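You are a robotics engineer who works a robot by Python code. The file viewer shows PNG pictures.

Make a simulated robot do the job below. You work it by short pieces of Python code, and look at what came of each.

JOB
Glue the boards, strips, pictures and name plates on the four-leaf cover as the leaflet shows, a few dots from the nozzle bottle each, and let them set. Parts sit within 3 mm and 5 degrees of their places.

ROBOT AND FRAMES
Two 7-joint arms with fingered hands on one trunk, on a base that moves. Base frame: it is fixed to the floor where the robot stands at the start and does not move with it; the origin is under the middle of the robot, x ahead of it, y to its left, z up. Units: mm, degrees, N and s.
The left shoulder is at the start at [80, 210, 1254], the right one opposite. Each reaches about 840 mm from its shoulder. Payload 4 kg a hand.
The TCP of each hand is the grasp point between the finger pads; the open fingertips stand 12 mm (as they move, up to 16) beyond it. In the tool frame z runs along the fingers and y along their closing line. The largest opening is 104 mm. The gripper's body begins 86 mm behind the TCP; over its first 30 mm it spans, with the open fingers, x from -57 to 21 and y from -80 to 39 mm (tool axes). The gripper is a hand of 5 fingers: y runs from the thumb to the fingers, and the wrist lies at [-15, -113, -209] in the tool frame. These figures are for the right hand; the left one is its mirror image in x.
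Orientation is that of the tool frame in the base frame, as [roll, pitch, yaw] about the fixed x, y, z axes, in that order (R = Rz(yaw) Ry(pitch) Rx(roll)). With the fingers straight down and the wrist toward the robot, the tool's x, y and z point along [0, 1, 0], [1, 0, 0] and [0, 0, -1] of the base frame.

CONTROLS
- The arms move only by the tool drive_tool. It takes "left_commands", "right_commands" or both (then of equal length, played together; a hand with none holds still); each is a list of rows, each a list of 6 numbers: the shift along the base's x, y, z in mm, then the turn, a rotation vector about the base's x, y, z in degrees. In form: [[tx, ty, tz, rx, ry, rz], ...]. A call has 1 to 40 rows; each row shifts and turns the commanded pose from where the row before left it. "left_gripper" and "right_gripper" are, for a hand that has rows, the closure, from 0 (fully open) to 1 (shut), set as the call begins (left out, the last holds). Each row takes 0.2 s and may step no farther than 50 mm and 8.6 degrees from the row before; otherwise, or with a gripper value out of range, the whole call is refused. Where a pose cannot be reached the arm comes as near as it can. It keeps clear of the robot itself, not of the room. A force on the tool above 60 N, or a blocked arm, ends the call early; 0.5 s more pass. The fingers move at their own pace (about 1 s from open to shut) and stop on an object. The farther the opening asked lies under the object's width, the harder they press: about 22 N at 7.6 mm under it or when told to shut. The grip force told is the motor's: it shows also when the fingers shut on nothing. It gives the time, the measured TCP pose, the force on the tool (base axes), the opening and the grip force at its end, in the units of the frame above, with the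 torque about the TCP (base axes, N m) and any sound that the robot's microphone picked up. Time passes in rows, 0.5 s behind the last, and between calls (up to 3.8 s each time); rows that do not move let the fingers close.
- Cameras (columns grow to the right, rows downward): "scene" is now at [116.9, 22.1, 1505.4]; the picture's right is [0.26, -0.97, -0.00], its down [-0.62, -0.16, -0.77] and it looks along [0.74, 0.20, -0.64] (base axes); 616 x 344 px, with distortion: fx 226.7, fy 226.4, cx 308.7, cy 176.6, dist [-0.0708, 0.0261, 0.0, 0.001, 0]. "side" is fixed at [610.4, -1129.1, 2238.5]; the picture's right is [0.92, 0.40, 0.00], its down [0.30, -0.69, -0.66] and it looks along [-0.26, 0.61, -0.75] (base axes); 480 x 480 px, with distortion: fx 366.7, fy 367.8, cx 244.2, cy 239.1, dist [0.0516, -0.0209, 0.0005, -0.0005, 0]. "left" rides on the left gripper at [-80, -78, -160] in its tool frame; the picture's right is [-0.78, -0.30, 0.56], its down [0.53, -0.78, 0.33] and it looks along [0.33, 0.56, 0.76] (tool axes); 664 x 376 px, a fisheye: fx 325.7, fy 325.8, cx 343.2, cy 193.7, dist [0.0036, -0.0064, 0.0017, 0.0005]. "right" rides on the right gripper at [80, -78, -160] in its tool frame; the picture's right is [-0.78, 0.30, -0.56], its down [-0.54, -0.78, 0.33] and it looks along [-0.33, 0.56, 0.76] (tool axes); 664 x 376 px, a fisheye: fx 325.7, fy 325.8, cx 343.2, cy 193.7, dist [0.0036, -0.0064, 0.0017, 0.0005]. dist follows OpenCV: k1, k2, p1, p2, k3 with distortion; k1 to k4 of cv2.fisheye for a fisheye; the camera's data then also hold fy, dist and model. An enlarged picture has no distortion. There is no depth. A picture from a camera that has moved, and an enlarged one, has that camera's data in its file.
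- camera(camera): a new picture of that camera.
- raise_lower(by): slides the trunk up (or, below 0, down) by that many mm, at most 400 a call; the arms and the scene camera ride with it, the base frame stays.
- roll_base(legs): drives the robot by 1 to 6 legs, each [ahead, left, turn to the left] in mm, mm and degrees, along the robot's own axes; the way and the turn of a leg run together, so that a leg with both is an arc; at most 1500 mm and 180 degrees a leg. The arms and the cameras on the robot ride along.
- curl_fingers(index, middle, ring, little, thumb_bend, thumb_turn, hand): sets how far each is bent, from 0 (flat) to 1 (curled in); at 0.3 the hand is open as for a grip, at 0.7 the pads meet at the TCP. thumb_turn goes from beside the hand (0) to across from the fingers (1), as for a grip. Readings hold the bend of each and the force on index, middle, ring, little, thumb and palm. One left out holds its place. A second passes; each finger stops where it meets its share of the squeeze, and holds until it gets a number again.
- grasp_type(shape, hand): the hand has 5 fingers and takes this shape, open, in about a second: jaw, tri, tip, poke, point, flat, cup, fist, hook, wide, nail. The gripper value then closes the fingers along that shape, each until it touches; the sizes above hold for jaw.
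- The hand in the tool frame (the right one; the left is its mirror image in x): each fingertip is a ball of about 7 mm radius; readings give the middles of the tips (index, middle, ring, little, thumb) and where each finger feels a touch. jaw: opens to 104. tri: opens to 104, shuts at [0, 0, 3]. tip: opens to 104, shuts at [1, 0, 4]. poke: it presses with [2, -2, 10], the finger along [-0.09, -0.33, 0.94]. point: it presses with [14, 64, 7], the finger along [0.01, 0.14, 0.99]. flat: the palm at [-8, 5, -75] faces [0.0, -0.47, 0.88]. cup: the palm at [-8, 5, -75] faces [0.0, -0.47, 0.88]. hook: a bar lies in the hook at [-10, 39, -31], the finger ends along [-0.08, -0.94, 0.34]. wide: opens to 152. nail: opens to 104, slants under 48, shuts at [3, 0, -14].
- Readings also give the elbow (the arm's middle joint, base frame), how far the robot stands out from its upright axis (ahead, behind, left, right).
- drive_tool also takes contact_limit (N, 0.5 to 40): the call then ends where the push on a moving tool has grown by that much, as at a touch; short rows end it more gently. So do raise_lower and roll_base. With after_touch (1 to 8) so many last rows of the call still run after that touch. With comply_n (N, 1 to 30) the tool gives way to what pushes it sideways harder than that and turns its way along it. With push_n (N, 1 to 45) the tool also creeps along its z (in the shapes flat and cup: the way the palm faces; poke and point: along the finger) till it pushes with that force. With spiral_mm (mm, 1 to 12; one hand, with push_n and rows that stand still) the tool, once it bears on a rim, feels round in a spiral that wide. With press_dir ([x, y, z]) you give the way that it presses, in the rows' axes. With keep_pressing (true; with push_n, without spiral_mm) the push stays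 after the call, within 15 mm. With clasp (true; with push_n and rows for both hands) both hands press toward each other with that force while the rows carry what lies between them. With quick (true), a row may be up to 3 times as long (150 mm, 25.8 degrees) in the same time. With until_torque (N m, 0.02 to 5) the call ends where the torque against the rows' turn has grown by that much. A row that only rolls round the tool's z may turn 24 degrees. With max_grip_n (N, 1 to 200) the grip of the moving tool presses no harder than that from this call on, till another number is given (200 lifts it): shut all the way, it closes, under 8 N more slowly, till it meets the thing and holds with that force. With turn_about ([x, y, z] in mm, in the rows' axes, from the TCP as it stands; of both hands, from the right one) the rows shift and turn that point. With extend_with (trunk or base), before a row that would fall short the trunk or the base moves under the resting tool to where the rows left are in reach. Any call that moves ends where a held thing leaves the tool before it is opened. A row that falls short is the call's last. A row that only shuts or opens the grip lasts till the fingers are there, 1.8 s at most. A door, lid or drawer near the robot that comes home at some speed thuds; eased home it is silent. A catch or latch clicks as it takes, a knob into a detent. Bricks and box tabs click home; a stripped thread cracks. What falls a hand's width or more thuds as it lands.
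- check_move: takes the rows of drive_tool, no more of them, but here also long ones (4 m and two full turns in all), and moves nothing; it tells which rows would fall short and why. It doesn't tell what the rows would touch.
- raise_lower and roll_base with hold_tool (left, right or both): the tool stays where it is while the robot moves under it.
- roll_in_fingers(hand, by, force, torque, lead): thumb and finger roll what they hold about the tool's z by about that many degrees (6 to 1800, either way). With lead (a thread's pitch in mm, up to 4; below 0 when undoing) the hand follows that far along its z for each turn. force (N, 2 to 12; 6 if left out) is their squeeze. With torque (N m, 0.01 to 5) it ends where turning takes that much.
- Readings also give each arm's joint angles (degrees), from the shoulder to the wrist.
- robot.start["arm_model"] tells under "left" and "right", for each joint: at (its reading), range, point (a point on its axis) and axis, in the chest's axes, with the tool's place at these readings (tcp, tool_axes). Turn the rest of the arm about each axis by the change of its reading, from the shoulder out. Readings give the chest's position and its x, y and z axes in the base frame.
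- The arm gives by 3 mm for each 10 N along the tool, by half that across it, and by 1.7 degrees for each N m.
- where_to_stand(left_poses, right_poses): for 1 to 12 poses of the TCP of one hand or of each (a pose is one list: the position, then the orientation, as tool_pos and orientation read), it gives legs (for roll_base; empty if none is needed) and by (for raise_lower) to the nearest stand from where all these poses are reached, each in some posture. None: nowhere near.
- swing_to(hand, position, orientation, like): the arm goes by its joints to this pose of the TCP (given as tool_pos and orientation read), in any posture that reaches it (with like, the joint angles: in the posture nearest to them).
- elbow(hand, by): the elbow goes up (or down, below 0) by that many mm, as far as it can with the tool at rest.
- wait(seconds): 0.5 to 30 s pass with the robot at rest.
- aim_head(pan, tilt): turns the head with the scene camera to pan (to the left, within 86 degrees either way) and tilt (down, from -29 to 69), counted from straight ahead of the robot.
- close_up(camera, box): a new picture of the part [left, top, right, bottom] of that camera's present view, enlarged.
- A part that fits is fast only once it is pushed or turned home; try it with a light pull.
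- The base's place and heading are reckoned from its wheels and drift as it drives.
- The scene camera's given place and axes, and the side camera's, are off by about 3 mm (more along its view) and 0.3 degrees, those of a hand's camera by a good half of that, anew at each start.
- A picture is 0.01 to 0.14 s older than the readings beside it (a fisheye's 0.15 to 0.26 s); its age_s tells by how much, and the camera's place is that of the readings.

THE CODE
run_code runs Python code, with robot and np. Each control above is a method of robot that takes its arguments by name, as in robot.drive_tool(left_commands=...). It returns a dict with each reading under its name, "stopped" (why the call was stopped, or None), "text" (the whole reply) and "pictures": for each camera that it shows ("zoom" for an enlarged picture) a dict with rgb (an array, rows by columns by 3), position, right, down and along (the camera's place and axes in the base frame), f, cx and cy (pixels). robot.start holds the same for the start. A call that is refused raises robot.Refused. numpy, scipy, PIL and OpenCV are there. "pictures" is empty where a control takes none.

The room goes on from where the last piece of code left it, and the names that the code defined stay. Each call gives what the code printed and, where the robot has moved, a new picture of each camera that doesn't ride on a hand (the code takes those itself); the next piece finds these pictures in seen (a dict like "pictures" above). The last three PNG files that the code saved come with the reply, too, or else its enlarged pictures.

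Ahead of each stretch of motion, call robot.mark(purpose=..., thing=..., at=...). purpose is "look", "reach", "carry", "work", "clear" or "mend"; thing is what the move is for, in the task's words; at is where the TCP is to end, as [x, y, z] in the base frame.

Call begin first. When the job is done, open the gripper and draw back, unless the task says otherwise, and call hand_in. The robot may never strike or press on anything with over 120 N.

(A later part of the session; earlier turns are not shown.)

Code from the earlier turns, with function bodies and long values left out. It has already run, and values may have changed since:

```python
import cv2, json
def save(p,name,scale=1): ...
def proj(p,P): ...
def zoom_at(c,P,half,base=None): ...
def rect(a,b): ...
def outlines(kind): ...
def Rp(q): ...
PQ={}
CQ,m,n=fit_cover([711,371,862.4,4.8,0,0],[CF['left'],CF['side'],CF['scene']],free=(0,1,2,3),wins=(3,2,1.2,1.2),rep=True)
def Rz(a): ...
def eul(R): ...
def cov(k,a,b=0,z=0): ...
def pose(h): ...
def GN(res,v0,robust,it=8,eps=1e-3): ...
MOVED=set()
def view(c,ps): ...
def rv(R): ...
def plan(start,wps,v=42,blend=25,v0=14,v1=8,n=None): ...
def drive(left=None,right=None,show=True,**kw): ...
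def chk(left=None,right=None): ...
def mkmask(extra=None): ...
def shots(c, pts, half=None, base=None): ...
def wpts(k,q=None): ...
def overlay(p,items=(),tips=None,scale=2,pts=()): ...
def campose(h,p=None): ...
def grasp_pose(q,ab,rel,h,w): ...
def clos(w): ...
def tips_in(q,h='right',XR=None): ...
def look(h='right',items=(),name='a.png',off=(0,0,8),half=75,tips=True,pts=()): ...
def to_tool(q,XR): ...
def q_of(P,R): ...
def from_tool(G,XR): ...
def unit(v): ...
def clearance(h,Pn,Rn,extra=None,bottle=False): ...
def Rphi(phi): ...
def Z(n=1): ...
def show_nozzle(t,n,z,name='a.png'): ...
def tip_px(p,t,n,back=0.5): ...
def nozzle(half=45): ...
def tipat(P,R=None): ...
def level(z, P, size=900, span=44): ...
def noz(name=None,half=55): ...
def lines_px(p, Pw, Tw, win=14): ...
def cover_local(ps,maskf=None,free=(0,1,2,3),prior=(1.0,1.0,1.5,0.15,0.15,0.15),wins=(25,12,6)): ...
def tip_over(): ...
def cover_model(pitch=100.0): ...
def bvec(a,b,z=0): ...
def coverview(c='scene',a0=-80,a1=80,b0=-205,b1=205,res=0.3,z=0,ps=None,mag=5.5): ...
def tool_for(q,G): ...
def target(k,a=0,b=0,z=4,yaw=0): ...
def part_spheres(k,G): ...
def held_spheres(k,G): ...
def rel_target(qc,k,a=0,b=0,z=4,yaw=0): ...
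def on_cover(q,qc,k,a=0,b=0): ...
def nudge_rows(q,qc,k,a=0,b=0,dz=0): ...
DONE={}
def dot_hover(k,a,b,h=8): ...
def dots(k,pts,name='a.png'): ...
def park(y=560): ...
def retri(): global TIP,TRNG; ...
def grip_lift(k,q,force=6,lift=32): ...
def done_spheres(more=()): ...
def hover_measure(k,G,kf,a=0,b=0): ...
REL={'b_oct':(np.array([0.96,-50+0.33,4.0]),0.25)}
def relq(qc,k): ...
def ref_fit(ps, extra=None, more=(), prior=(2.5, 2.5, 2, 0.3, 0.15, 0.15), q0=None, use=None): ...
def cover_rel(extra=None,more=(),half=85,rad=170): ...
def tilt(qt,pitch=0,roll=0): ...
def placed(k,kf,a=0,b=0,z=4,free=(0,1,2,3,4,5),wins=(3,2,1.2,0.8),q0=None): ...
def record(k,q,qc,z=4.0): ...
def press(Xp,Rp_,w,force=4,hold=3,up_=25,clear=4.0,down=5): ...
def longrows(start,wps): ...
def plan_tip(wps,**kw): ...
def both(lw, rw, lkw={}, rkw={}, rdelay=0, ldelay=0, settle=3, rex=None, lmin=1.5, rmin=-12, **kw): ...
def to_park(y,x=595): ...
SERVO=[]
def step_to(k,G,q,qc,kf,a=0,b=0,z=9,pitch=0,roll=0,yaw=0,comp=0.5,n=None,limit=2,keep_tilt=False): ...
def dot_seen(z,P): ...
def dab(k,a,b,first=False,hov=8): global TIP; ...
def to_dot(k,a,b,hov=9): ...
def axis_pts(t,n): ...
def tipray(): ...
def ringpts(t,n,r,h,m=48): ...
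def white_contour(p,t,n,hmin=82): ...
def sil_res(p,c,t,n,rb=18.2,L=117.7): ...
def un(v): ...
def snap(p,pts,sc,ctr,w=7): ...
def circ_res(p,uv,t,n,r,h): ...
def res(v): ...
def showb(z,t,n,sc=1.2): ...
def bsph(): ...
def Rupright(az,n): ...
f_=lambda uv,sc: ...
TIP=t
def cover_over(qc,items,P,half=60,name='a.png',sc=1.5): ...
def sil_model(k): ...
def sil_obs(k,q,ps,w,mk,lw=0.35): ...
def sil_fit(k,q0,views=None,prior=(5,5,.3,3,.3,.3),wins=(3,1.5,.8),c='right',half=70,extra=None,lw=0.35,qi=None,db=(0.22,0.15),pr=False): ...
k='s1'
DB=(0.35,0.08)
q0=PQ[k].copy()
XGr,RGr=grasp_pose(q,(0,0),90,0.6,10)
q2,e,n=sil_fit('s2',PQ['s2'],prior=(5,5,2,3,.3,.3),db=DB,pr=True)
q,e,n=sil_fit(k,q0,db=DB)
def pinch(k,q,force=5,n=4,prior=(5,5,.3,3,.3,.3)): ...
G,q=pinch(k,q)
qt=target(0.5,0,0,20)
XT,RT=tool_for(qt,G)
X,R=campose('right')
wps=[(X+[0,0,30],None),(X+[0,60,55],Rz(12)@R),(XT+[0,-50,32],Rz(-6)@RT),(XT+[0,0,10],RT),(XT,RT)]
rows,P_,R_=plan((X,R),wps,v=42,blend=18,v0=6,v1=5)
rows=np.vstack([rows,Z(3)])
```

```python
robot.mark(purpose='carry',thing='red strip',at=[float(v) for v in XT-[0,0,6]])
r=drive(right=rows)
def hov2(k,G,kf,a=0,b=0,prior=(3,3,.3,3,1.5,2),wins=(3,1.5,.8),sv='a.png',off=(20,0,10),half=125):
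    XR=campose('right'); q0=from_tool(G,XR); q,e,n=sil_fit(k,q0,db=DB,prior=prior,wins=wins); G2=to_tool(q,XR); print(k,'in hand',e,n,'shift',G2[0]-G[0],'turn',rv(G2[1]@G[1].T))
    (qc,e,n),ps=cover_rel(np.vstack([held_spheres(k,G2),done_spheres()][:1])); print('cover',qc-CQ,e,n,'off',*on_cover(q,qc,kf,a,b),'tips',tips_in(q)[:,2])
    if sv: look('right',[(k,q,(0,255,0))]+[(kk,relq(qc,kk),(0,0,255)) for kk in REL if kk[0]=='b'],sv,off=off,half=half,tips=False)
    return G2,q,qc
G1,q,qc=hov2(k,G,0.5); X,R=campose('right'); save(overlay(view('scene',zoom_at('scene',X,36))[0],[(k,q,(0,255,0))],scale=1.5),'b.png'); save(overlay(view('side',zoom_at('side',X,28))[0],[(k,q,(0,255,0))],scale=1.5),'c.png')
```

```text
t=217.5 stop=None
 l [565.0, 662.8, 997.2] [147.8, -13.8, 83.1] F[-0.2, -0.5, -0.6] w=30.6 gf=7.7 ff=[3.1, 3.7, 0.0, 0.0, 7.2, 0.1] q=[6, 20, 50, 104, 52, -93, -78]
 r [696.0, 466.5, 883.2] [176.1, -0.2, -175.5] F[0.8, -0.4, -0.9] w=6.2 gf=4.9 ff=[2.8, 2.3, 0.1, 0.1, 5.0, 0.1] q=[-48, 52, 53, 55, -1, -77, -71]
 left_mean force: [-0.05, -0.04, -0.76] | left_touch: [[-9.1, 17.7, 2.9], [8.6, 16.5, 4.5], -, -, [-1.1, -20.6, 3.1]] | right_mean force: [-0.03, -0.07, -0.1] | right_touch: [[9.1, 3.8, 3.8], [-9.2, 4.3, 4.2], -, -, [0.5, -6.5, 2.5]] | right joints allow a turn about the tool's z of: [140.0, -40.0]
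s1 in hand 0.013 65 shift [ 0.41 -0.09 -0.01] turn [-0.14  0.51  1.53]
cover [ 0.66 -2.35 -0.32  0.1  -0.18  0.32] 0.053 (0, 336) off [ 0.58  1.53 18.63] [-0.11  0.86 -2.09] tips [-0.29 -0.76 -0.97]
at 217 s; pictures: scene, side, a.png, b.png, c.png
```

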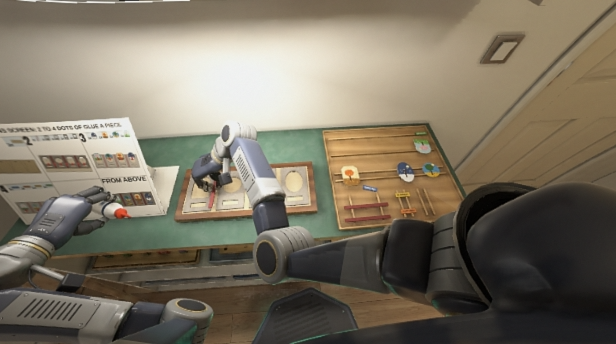

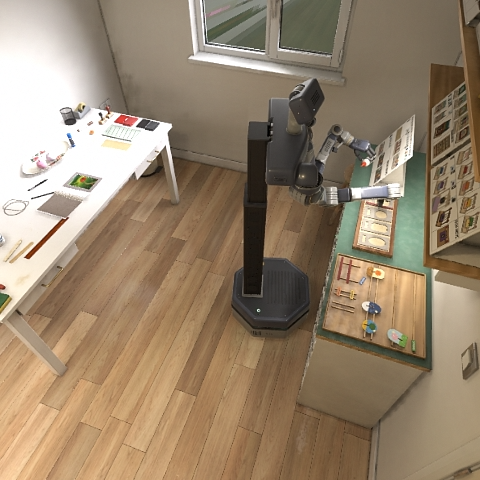

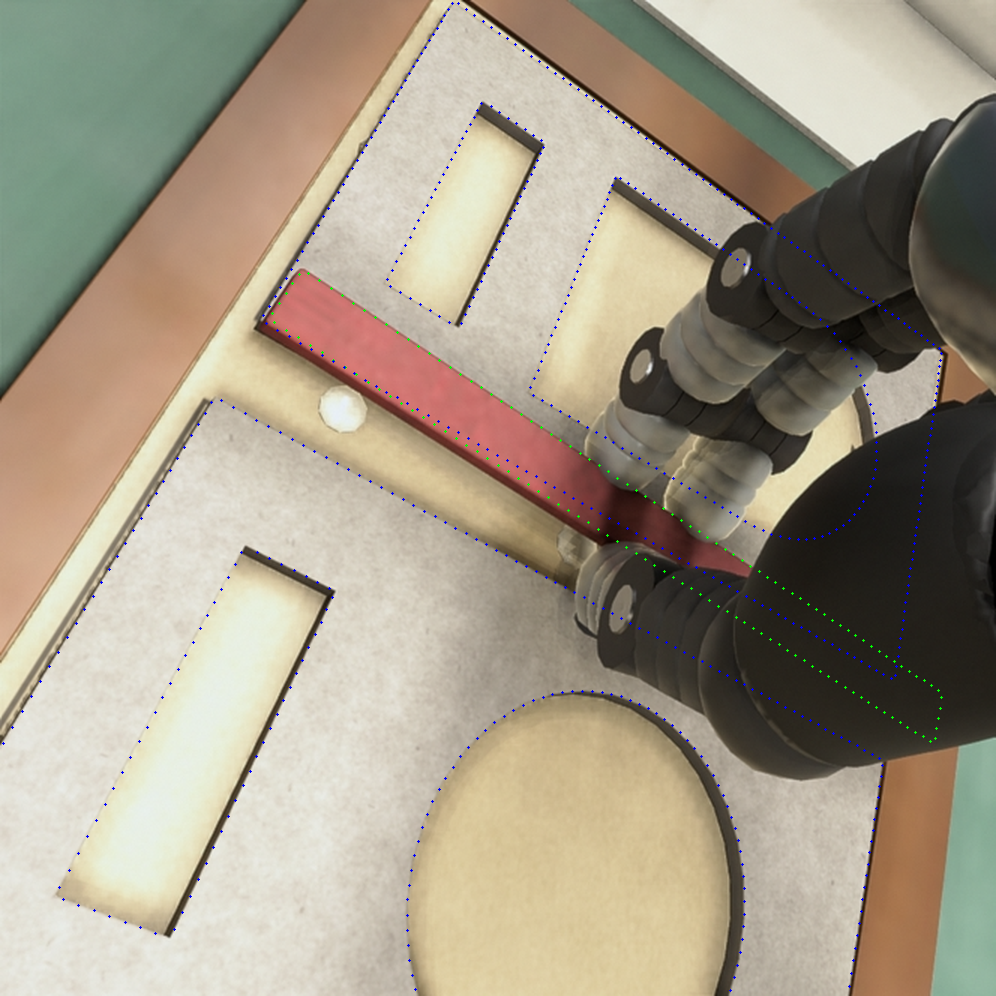

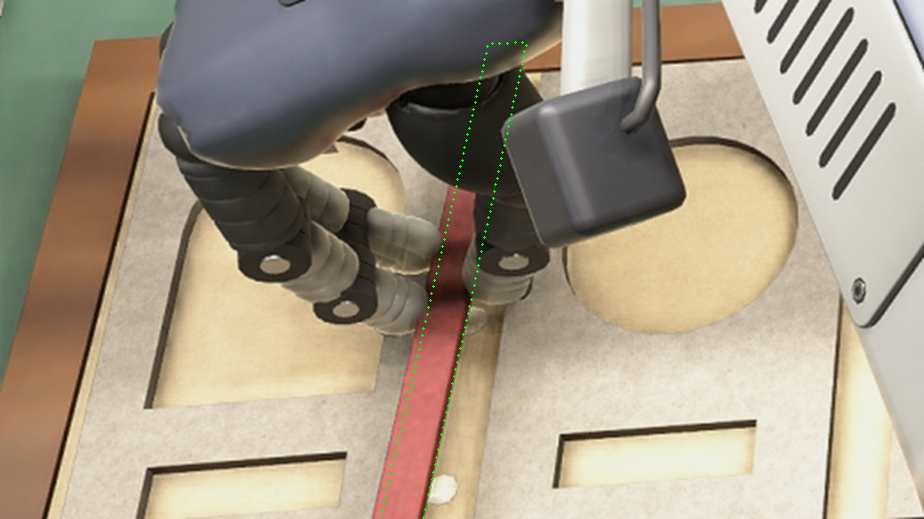

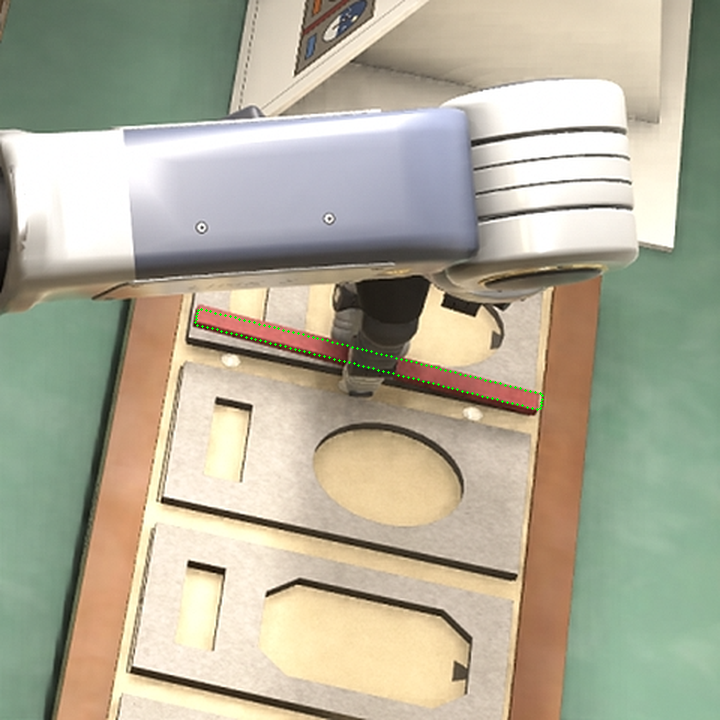

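```python
def reg(ps,qc):
    A=Rp(CQ)@Rp(qc).T; out=[]
    for p in ps:
        p2=dict(p); p2['position']=CQ[:3]+A@(p['position']-qc[:3])
        for kk in('right','down','along'): p2[kk]=A@np.array(p[kk])
        out.append(p2)
    return out
def xf(q,qa,qb): A=Rp(qb)@Rp(qa).T; return q_of(qb[:3]+A@(q[:3]-qa[:3]),A@Rp(q))
def far_views(kf,extra=None,cams=('scene','side'),rad=130,pr=True):
    W=np.vstack([wpts(kk,relq(CQ,kk))[::5] for kk in REL if kk[0]=='b']); W=W[abs(((W-cov(kf,0,0))@Rz(CQ[3]))[:,1])<rad]; out=[]
    for c in cams:
        ps=view(c,shots(c,W)); qc,e,n=ref_fit(ps,extra,prior=(2.5,2.5,0.3,0.3,0.05,0.05)); out.append(reg(ps,qc))
        if pr: print('  ',c,qc-CQ,e,n)
    return out
def hov3(k,G,kf,a=0,b=0,prior=(3,3,.4,3,4,2),wins=(3,1.5,.8),sv='a.png',off=(20,0,10),half=125,cams=('scene','side')):
    XR=campose('right'); q0=from_tool(G,XR); hs=held_spheres(k,G); (qc,e,n),ps=cover_rel(hs); print('cover',qc-CQ,e,n)
    vs=[reg(view('right',shots('right',wpts(k,q0)[::3],70)),qc)]+far_views(kf,hs,cams)
    qr,e,n=sil_fit(k,xf(q0,qc,CQ),views=vs,db=DB,prior=prior,wins=wins); q=xf(qr,CQ,qc); G2=to_tool(q,XR); print(k,'in hand',e,n,'shift',G2[0]-G[0],'turn',rv(G2[1]@G[1].T),'\n off',*on_cover(q,qc,kf,a,b),'tips',tips_in(q)[:,2])
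    if sv:
        ims=[]
        for v_ in vs:
            p=max(v_,key=lambda p:np.mean([(0<u<p['rgb'].shape[1])&(0<w<p['rgb'].shape[0]) for u,w in proj(p,wpts(k,qr))])); im=overlay(p,[(k,qr,(0,255,0))],scale=1.5); uv=proj(p,wpts(k,qr))*1.5; c=uv.mean(0); 
            M=np.float32([[1,0,300-c[0]],[0,1,300-c[1]]]); ims.append(cv2.warpAffine(im,M,(600,600)))
        save(np.hstack(ims),sv)
    return G2,q,qc
G1,q,qc=hov3(k,G,0.5)
```

```text
cover [ 0.66 -2.35 -0.31  0.1  -0.17  0.32] 0.052 (0, 336)
   scene [-0.43 -0.52  0.65  0.02  0.03  0.09] 0.125 (0, 343)
   side [-0.   -0.85  0.47  0.   -0.08 -0.02] 0.113 (0, 759)
s1 in hand 0.054 186 shift [ 0.41 -0.08  0.05] turn [-0.07  1.95  0.88] 
 off [ 0.57  1.54 18.56] [-0.18  2.25 -1.35] tips [-0.45 -0.48 -0.96]
at 217 s; pictures: a.png
```

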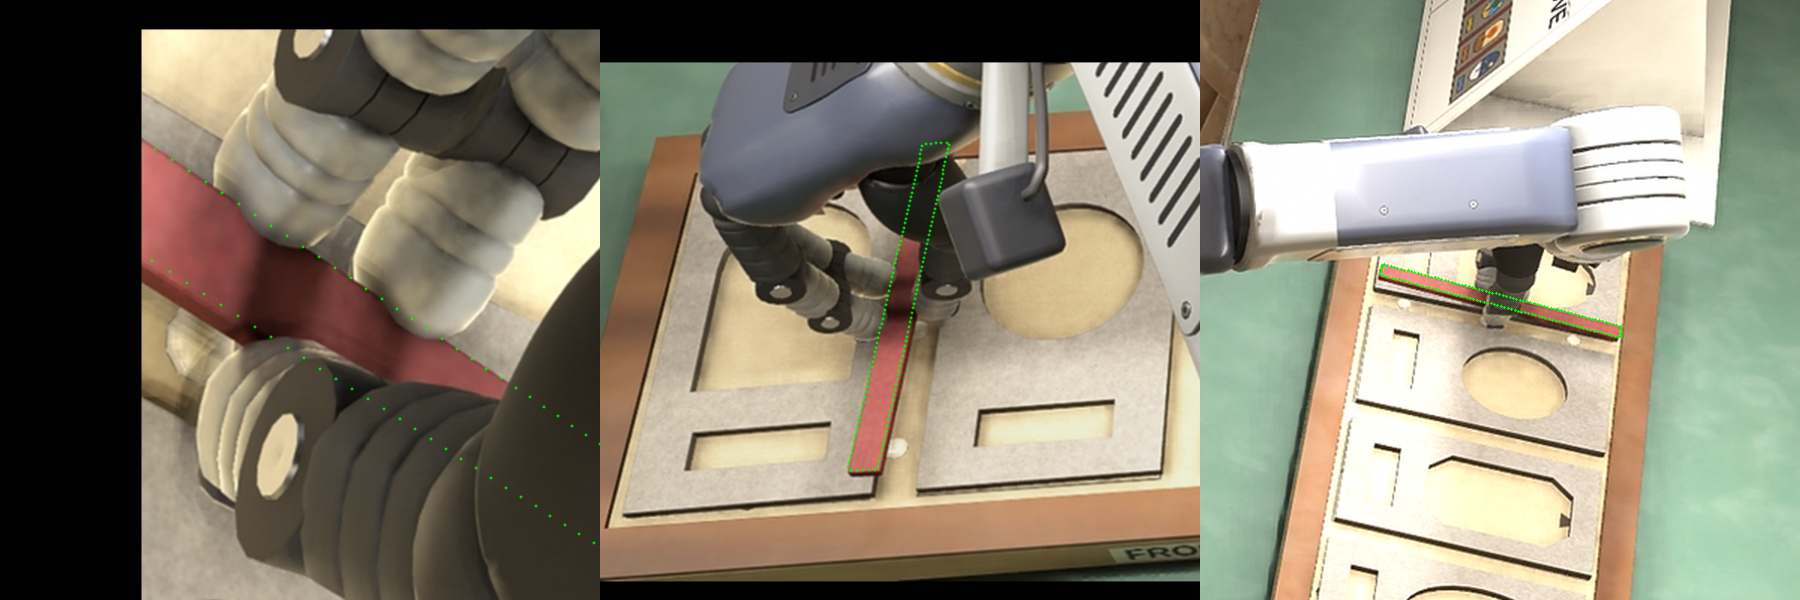

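```python
def step2(k,G,q,qc,kf,a=0,b=0,z=14,pitch=0,roll=0,yaw=0,comp=0.3,n=None,limit=2,keep_roll=True,keep_pitch=False):
    d0,r0=on_cover(q,qc,kf,a,b); qt=tilt(rel_target(qc,kf,a,b,z,yaw),r0[1] if keep_pitch else pitch,r0[0] if keep_roll else roll)
    X,R=campose('right'); XT,RT=tool_for(qt,G); d=XT-X; dp=qt[:2]-q[:2]; Lp=np.linalg.norm(dp)
    if Lp>1e-6: d[:2]-=dp/Lp*min(comp,Lp*.3)
    rr=rv(RT@R.T); n=n or int(max(2,np.ceil(np.linalg.norm(d)/2.5),np.ceil(np.linalg.norm(rr)/2)))
    r=drive(right=np.vstack([np.tile(np.r_[d,rr]/n,(n,1)),Z(3)]),show=False,**({'contact_limit':limit} if limit else {}))
    if r['stopped']: print(r['stopped'][:40]); r=drive(right=Z(2),show=False)
    X2,R2=campose('right'); SERVO.append((d,rr,X2-X,rv(R2@R.T))); print('cmd',d,rr,'got',X2-X,rv(R2@R.T),'F',r['right_mean force'],r.get('right_touch'),'t=%.1f'%r['clock'])
G=G1; step2(k,G,q,qc,0.5,z=14.2,yaw=0.3); G,q,qc=hov3(k,G,0.5)
```

```text
cmd [-0.51 -1.29 -4.39] [ 0.19 -2.25  1.64] got [-0.22 -0.29 -3.44] [ 0.33 -2.5   2.12] F [0.03, -0.06, 0.55] [[8.8, 3.9, 3.8], [-9.0, 3.5, 3.9], None, None, [1.3, -7.5, 3.9]] t=218.8
cover [ 1.37 -0.76  0.57  0.08 -0.14  0.22] 0.052 (0, 334)
   scene [-0.33 -0.46  0.54  0.01  0.02  0.06] 0.134 (0, 344)
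   side [ 0.07 -0.67  0.32 -0.01 -0.05 -0.02] 0.11 (0, 751)
s1 in hand 0.062 192 shift [ 0.2   0.1  -0.18] turn [0.99 0.2  0.15] 
 off [-0.61 -0.21 14.62] [-0.95 -0.11  0.63] tips [-0.48 -0.46 -1.35]
at 219 s; pictures: scene, side, a.png
```

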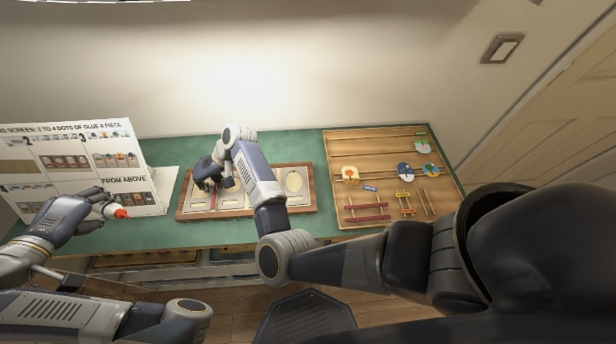

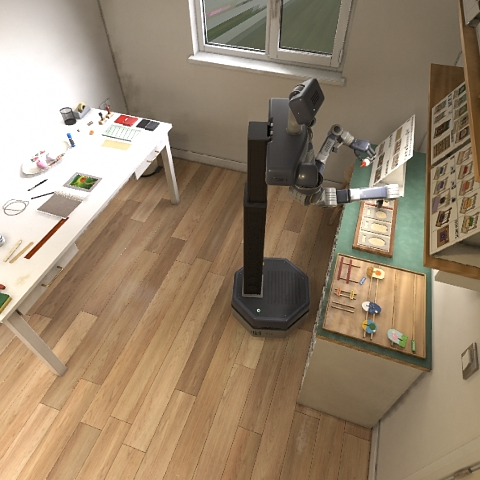

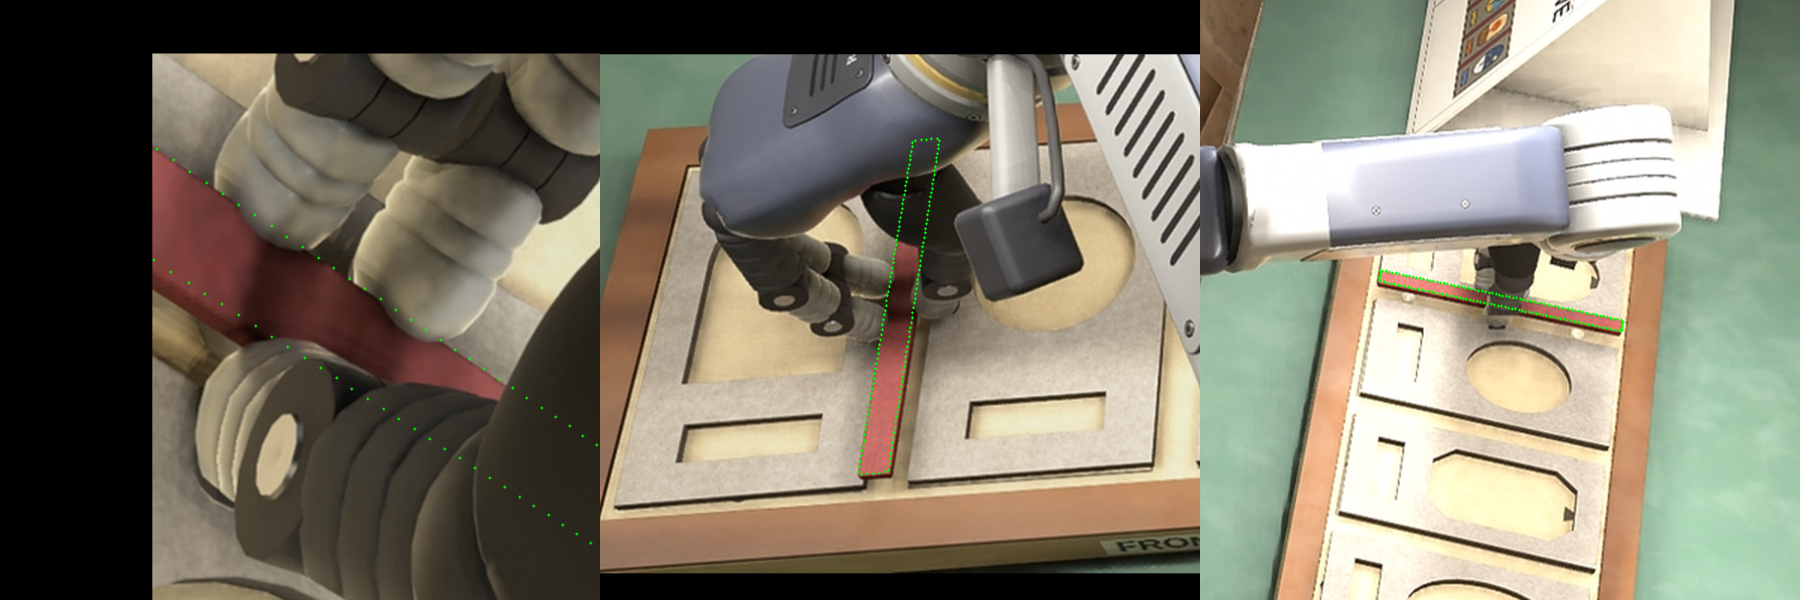

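```python
def placed3(k,kf,a=0,b=0,z=4,prior=(3,3,.25,3,.2,.2),wins=(3,1.5,.8),sv='a.png',cams=('scene','side'),qi=None):
    (qc,e,n),ps=cover_rel(); q0=rel_target(CQ,kf,a,b,z); vs=[reg(view('right',shots('right',wpts(k,q0)[::3],70)),qc)]+far_views(kf,None,cams,pr=False)
    qr,e2,n2=sil_fit(k,q0,views=vs,db=DB,prior=prior,wins=wins,qi=qi); q=xf(qr,CQ,qc); print('cover',qc-CQ,e,n,'|',k,e2,n2,'off',*on_cover(q,qc,kf,a,b))
    if sv:
        ims=[]
        for v_ in vs:
            p=max(v_,key=lambda p:np.mean([(0<u<p['rgb'].shape[1])&(0<w<p['rgb'].shape[0]) for u,w in proj(p,wpts(k,qr))])); im=overlay(p,[(k,qr,(0,255,0))],scale=1.5); uv=proj(p,wpts(k,qr))*1.5; c=uv.mean(0)
            M=np.float32([[1,0,300-c[0]],[0,1,300-c[1]]]); ims.append(cv2.warpAffine(im,M,(600,600)))
        save(np.hstack(ims),sv)
    return q,qc
robot.mark(purpose='clear',thing='red strip',at=[float(v) for v in pose('right')[0]])
r=drive(right=Z(3),right_gripper=clos(15)); q,qc=placed3(k,0.5); print(tips_in(q)); look('right',[],'b.png',off=(25,0,15),half=100,tips=False)
```

```text
t=220.2 stop=None
 l [565.0, 662.8, 997.2] [147.8, -13.8, 83.1] F[0.0, 0.0, -0.7] w=30.2 gf=8.0 ff=[3.0, 3.8, 0.0, 0.1, 7.2, 0.0] q=[6, 20, 50, 104, 52, -93, -78]
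 r [696.1, 464.8, 878.2] [176.0, 2.3, -173.4] F[0.4, 0.6, 0.4] w=15.0 gf=0.0 ff=[0.1, 0.0, 0.1, 0.0, 0.7, 0.0] q=[-49, 51, 53, 56, 0, -76, -74]
 left_mean force: [-0.1, -0.05, -0.85] | left_touch: [[-8.7, 16.7, 2.6], [8.3, 16.9, 5.1], -, -, [0.2, -19.5, 4.2]] | right_mean force: [0.05, 0.37, 0.59] | right_touch: [-, -, -, -, [4.8, -21.0, 12.2]] | right joints allow a turn about the tool's z of: [140.0, -40.0]
cover [ 1.35 -0.89  0.6   0.08 -0.15  0.16] 0.052 (0, 382) | s1 0.096 254 off [-0.3   1.86  4.11] [0.02 0.24 0.89]
[[ -9.15  13.89  11.2 ]
 [  8.44  13.87   9.42]
 [ -1.01 -18.22   9.66]]
at 220 s; pictures: scene, side, a.png, b.png
```

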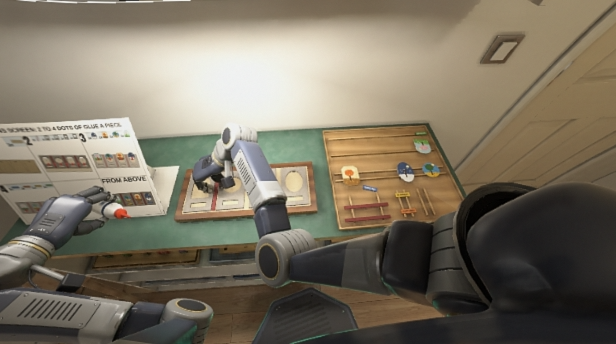

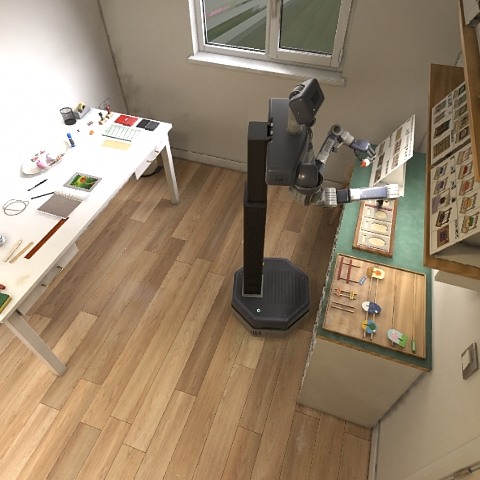

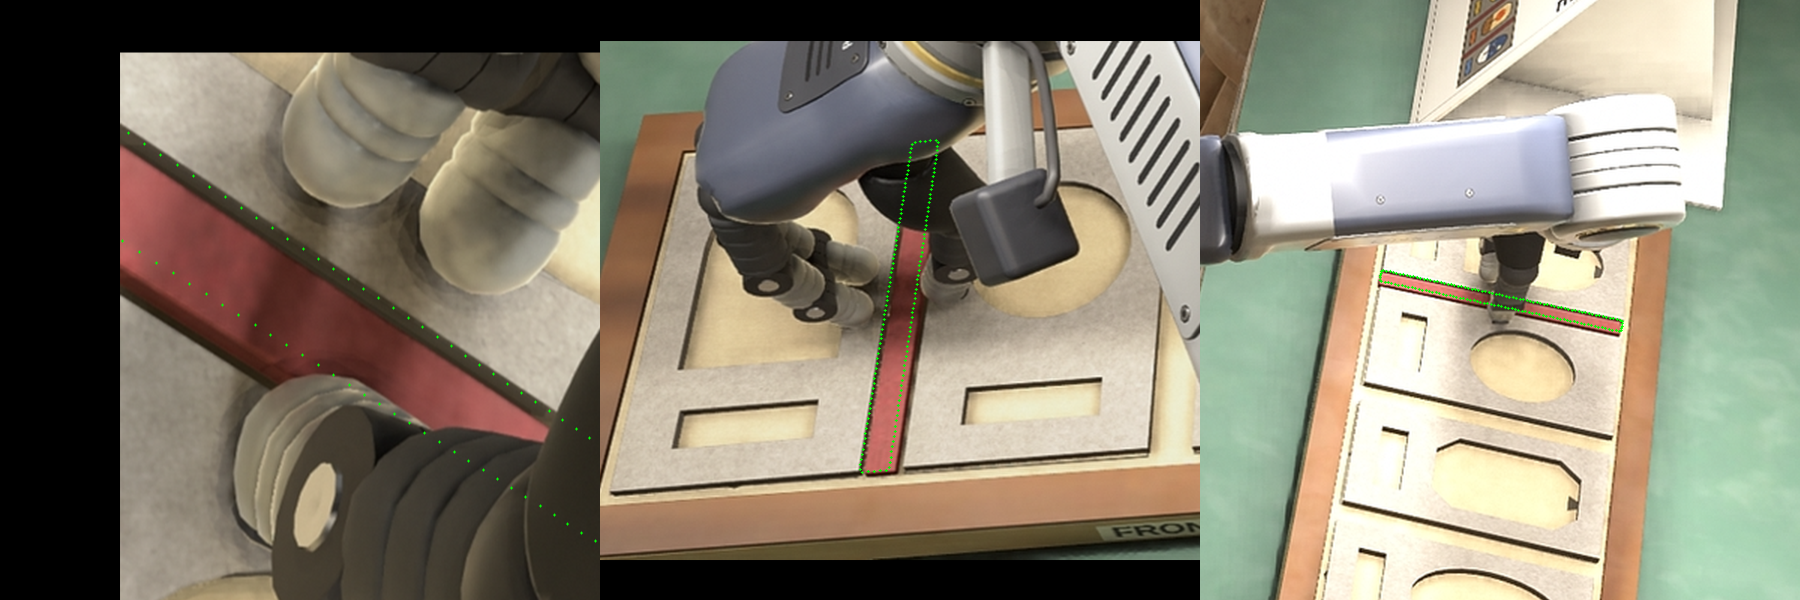

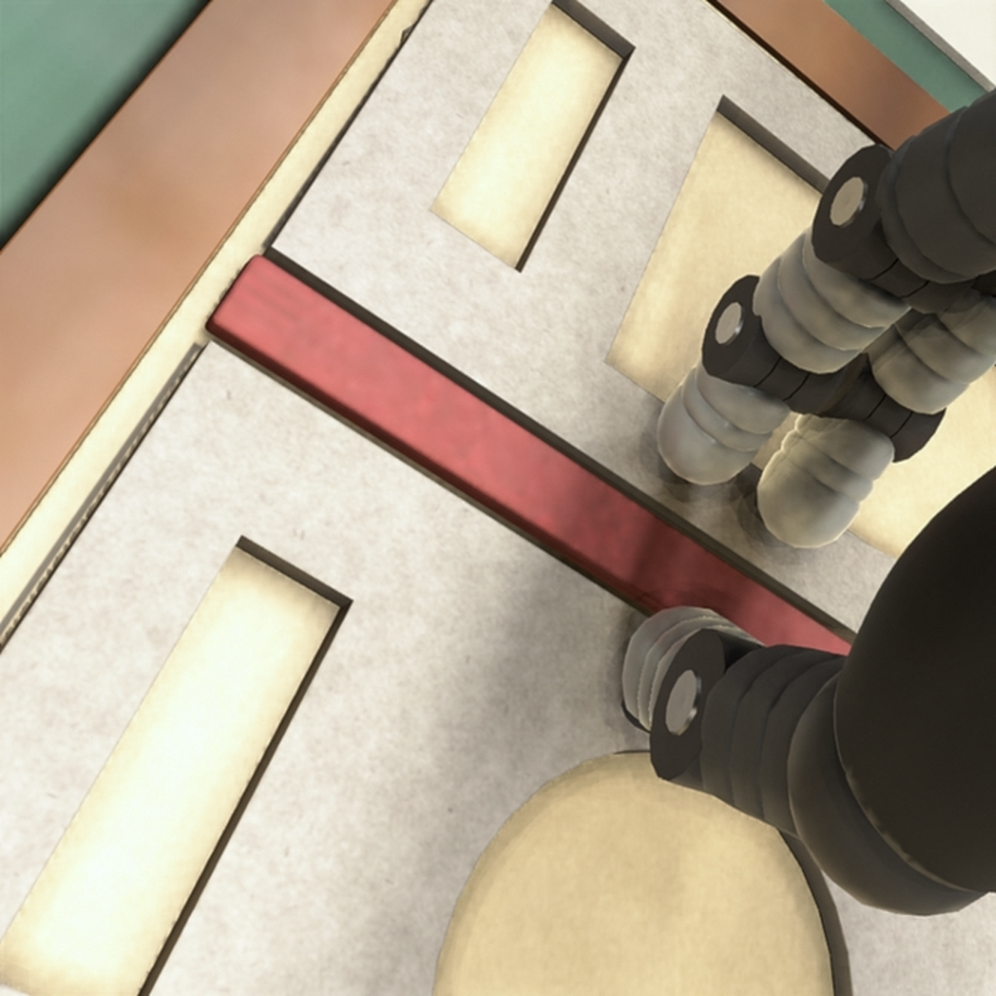

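```python
def rect_view(ps,kf,a0,a1,b0,b1,z=4,res=0.1,nom=()):
    o=(1.5-kf)*100; im=coverview('scene',a0,a1,o+b0,o+b1,res,z,ps=ps).copy()
    for kk,qq in nom:
        L=(wpts(kk,qq)-CQ[:3])@Rz(CQ[3])
        for a_,b_,_ in L: cv2.circle(im,(int(round((o+b1-b_)/res)),int(round((a1-a_)/res))),1,(0,255,0),-1)
    return im
vr=reg(view('right',shots('right',wpts(k,target(0.5))[::3],60)),qc); vs=far_views(0.5,pr=False)
save(np.hstack([rect_view(v_,0.5,-78,78,-16,16,res=0.15,nom=[(k,target(0.5))]) for v_ in [vr]+vs]),'a.png')
save(np.hstack([rect_view(v_,0.5,-78,-40,-16,16,res=0.06,nom=[(k,target(0.5))]) for v_ in [vr]+vs]),'b.png')
```

```text
at 220 s; pictures: a.png, b.png
```

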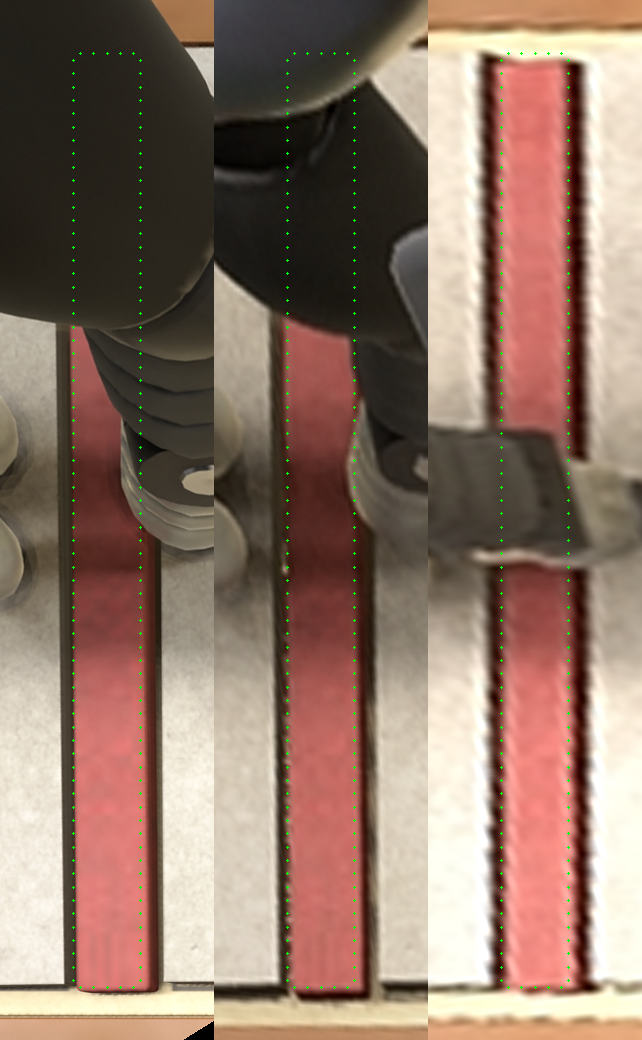

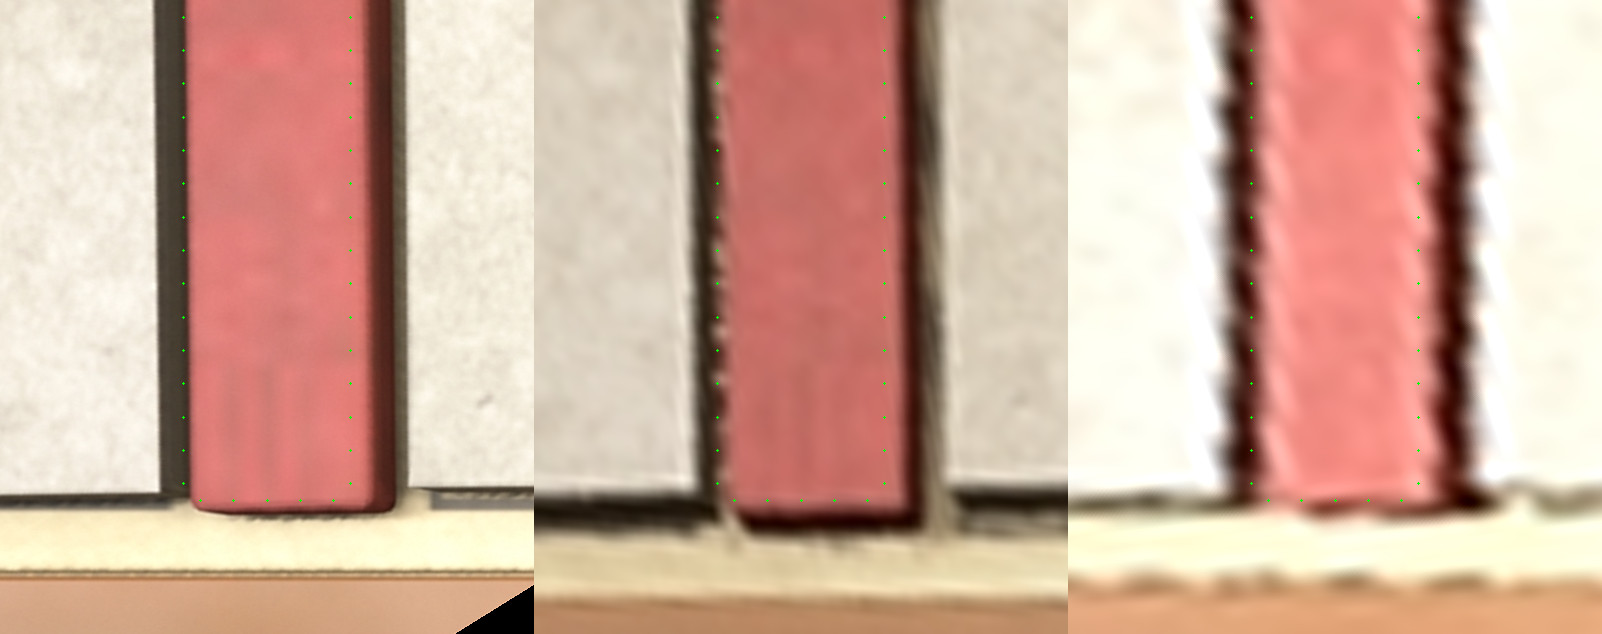

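```python
_outl=outlines
def outlines(kind):
    if kind.startswith('s'): return [(rect(140,11),1)]
    return _outl(kind)
DB=(-0.12,0.08)
REL[k]=(np.array([-0.7,99.7,4.]),0.6); q=relq(qc,k); DONE[k]=relq(CQ,k)
Xp,Rp_=grasp_pose(q,(0,-18.5),90,8.7,15); print(Xp-campose('right')[0])
robot.mark(purpose='work',thing='red strip',at=[float(v) for v in Xp])
r=press(Xp,Rp_,15,force=3)
(qc,e,n),ps=cover_rel(); vr=reg(view('right',shots('right',wpts(k,target(0.5))[::3],60)),qc); vs=far_views(0.5,pr=False)
save(np.hstack([rect_view(v_,0.5,-78,78,-16,16,res=0.15,nom=[(k,target(0.5))]) for v_ in [vr]+vs]),'a.png')
```

```text
[  1.67 -19.74  -1.64]
press 224.9 None ['a touch in row 6; it went on from row 7'] [698.5, 447.6, 901.3] 15.8
at 225 s; pictures: scene, side, a.png
```

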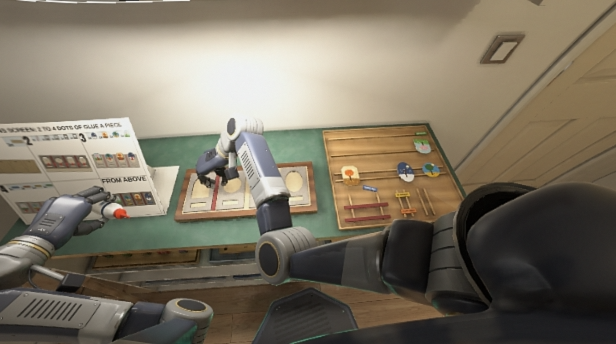

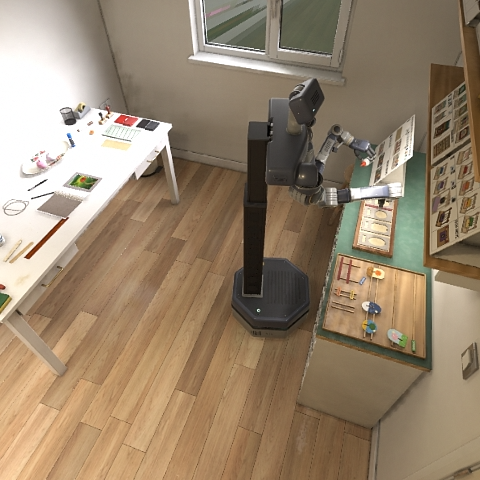

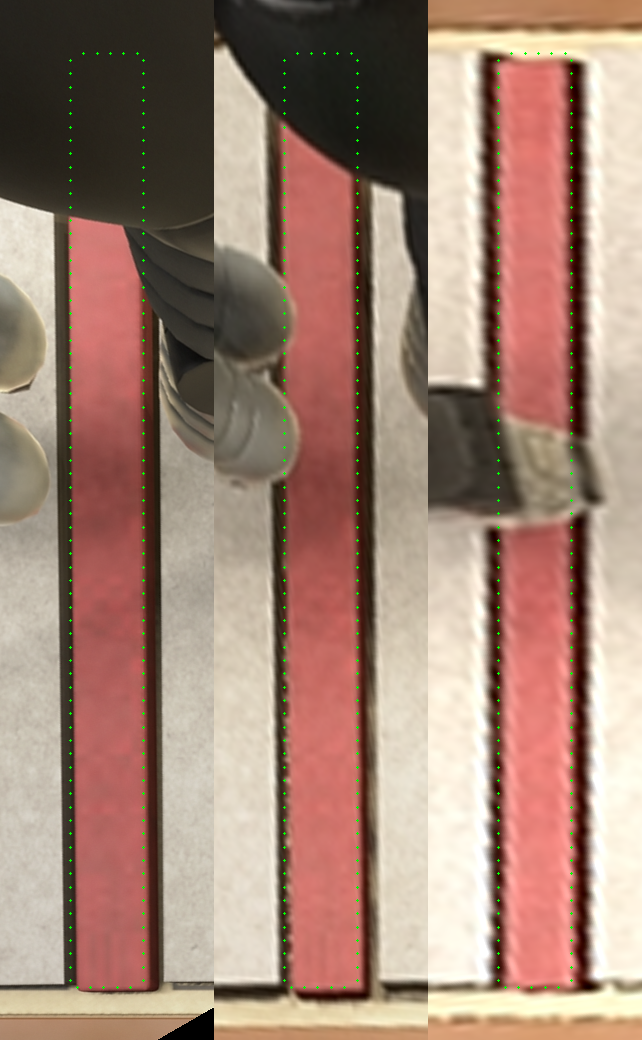

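```python
def go_hover(k,XGr,RGr,lw,w,ldelay=5,h=22,thing='red strip',mid=None):
    X,R=campose('right'); robot.mark(purpose='reach',thing=thing,at=[float(v) for v in XGr+[0,0,h]]); u=unit(np.r_[XGr[:2]-X[:2],0])
    return both(lw,[(X+u*40+[0,0,22],None)]+(mid or [])+[(XGr-u*60+[0,0,55],RGr),(XGr+[0,0,h+14],RGr),(XGr+[0,0,h],RGr)],ldelay=ldelay,right_gripper=clos(w))
k='s2'; XGr,RGr=grasp_pose(PQ[k],(0,0),90,0,11)
r=go_hover(k,XGr,RGr,to_dot(1.5,50,-2,hov=11),21)
q,e,n=sil_fit(k,PQ[k],db=DB,pr=True); print(q,e,n); print(tips_in(q)); look('right',[(k,q,(0,255,0))],'b.png',off=(15,0,25),half=120)
t,z=nozzle(55); print(t,TIP); X,R=campose('left'); P=X+R@t; print((P-cov(1.5,0,0))@Rz(CQ[3])); save(level(z,P),'a.png')
```

```text
L 23 {'bench': (29, 12, 19), 'cover': (5, 12, 19)}
R 20 {'bench': (28, 15, 2), 'tray': (11, 15, 2)}
t=230.3 stop=None
 l [798.8, 369.6, 934.7] [-118.1, -68.0, -28.0] F[0.3, -0.4, 0.5] w=31.5 gf=7.7 ff=[3.7, 3.7, 0.0, 0.1, 7.3, 0.0] q=[-38, 14, 12, 85, -12, -29, -90]
 r [647.3, -6.8, 883.6] [176.3, -0.1, 95.2] F[-0.2, 0.2, 0.3] w=20.5 gf=0.1 ff=[0.0, 0.0, 0.0, 0.0, 0.0, 0.0] q=[-83, 38, 139, 129, 8, -72, -54]
 left_mean force: [0.1, 0.27, -1.06] | left_touch: [[-8.7, 17.0, 2.9], [8.9, 17.0, 4.9], -, -, [0.1, -19.5, 4.2]] | right_mean force: [-0.05, 0.17, 0.08] | left joints allow a turn about the tool's z of: [170.0, -70.0] | right joints allow a turn about the tool's z of: [70.0, -150.0]
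bias -0.13918141511637827 n [np.int64(0), np.int64(18), np.int64(39), np.int64(30)] sd [0.07 0.04 0.12 0.08 0.12 0.12 0.02]
[648.42  -9.   857.76 -84.84  -0.    -0.  ] 0.015 87
[[ -8.1   17.18  24.48]
 [  8.2   17.73  23.99]
 [  0.54 -19.62  21.87]]
[-69.92   2.01 -23.94] [-70.98   1.22 -23.4 ]
[53.26 -4.12 11.08]
at 230 s; pictures: scene, side, b.png, a.png
```

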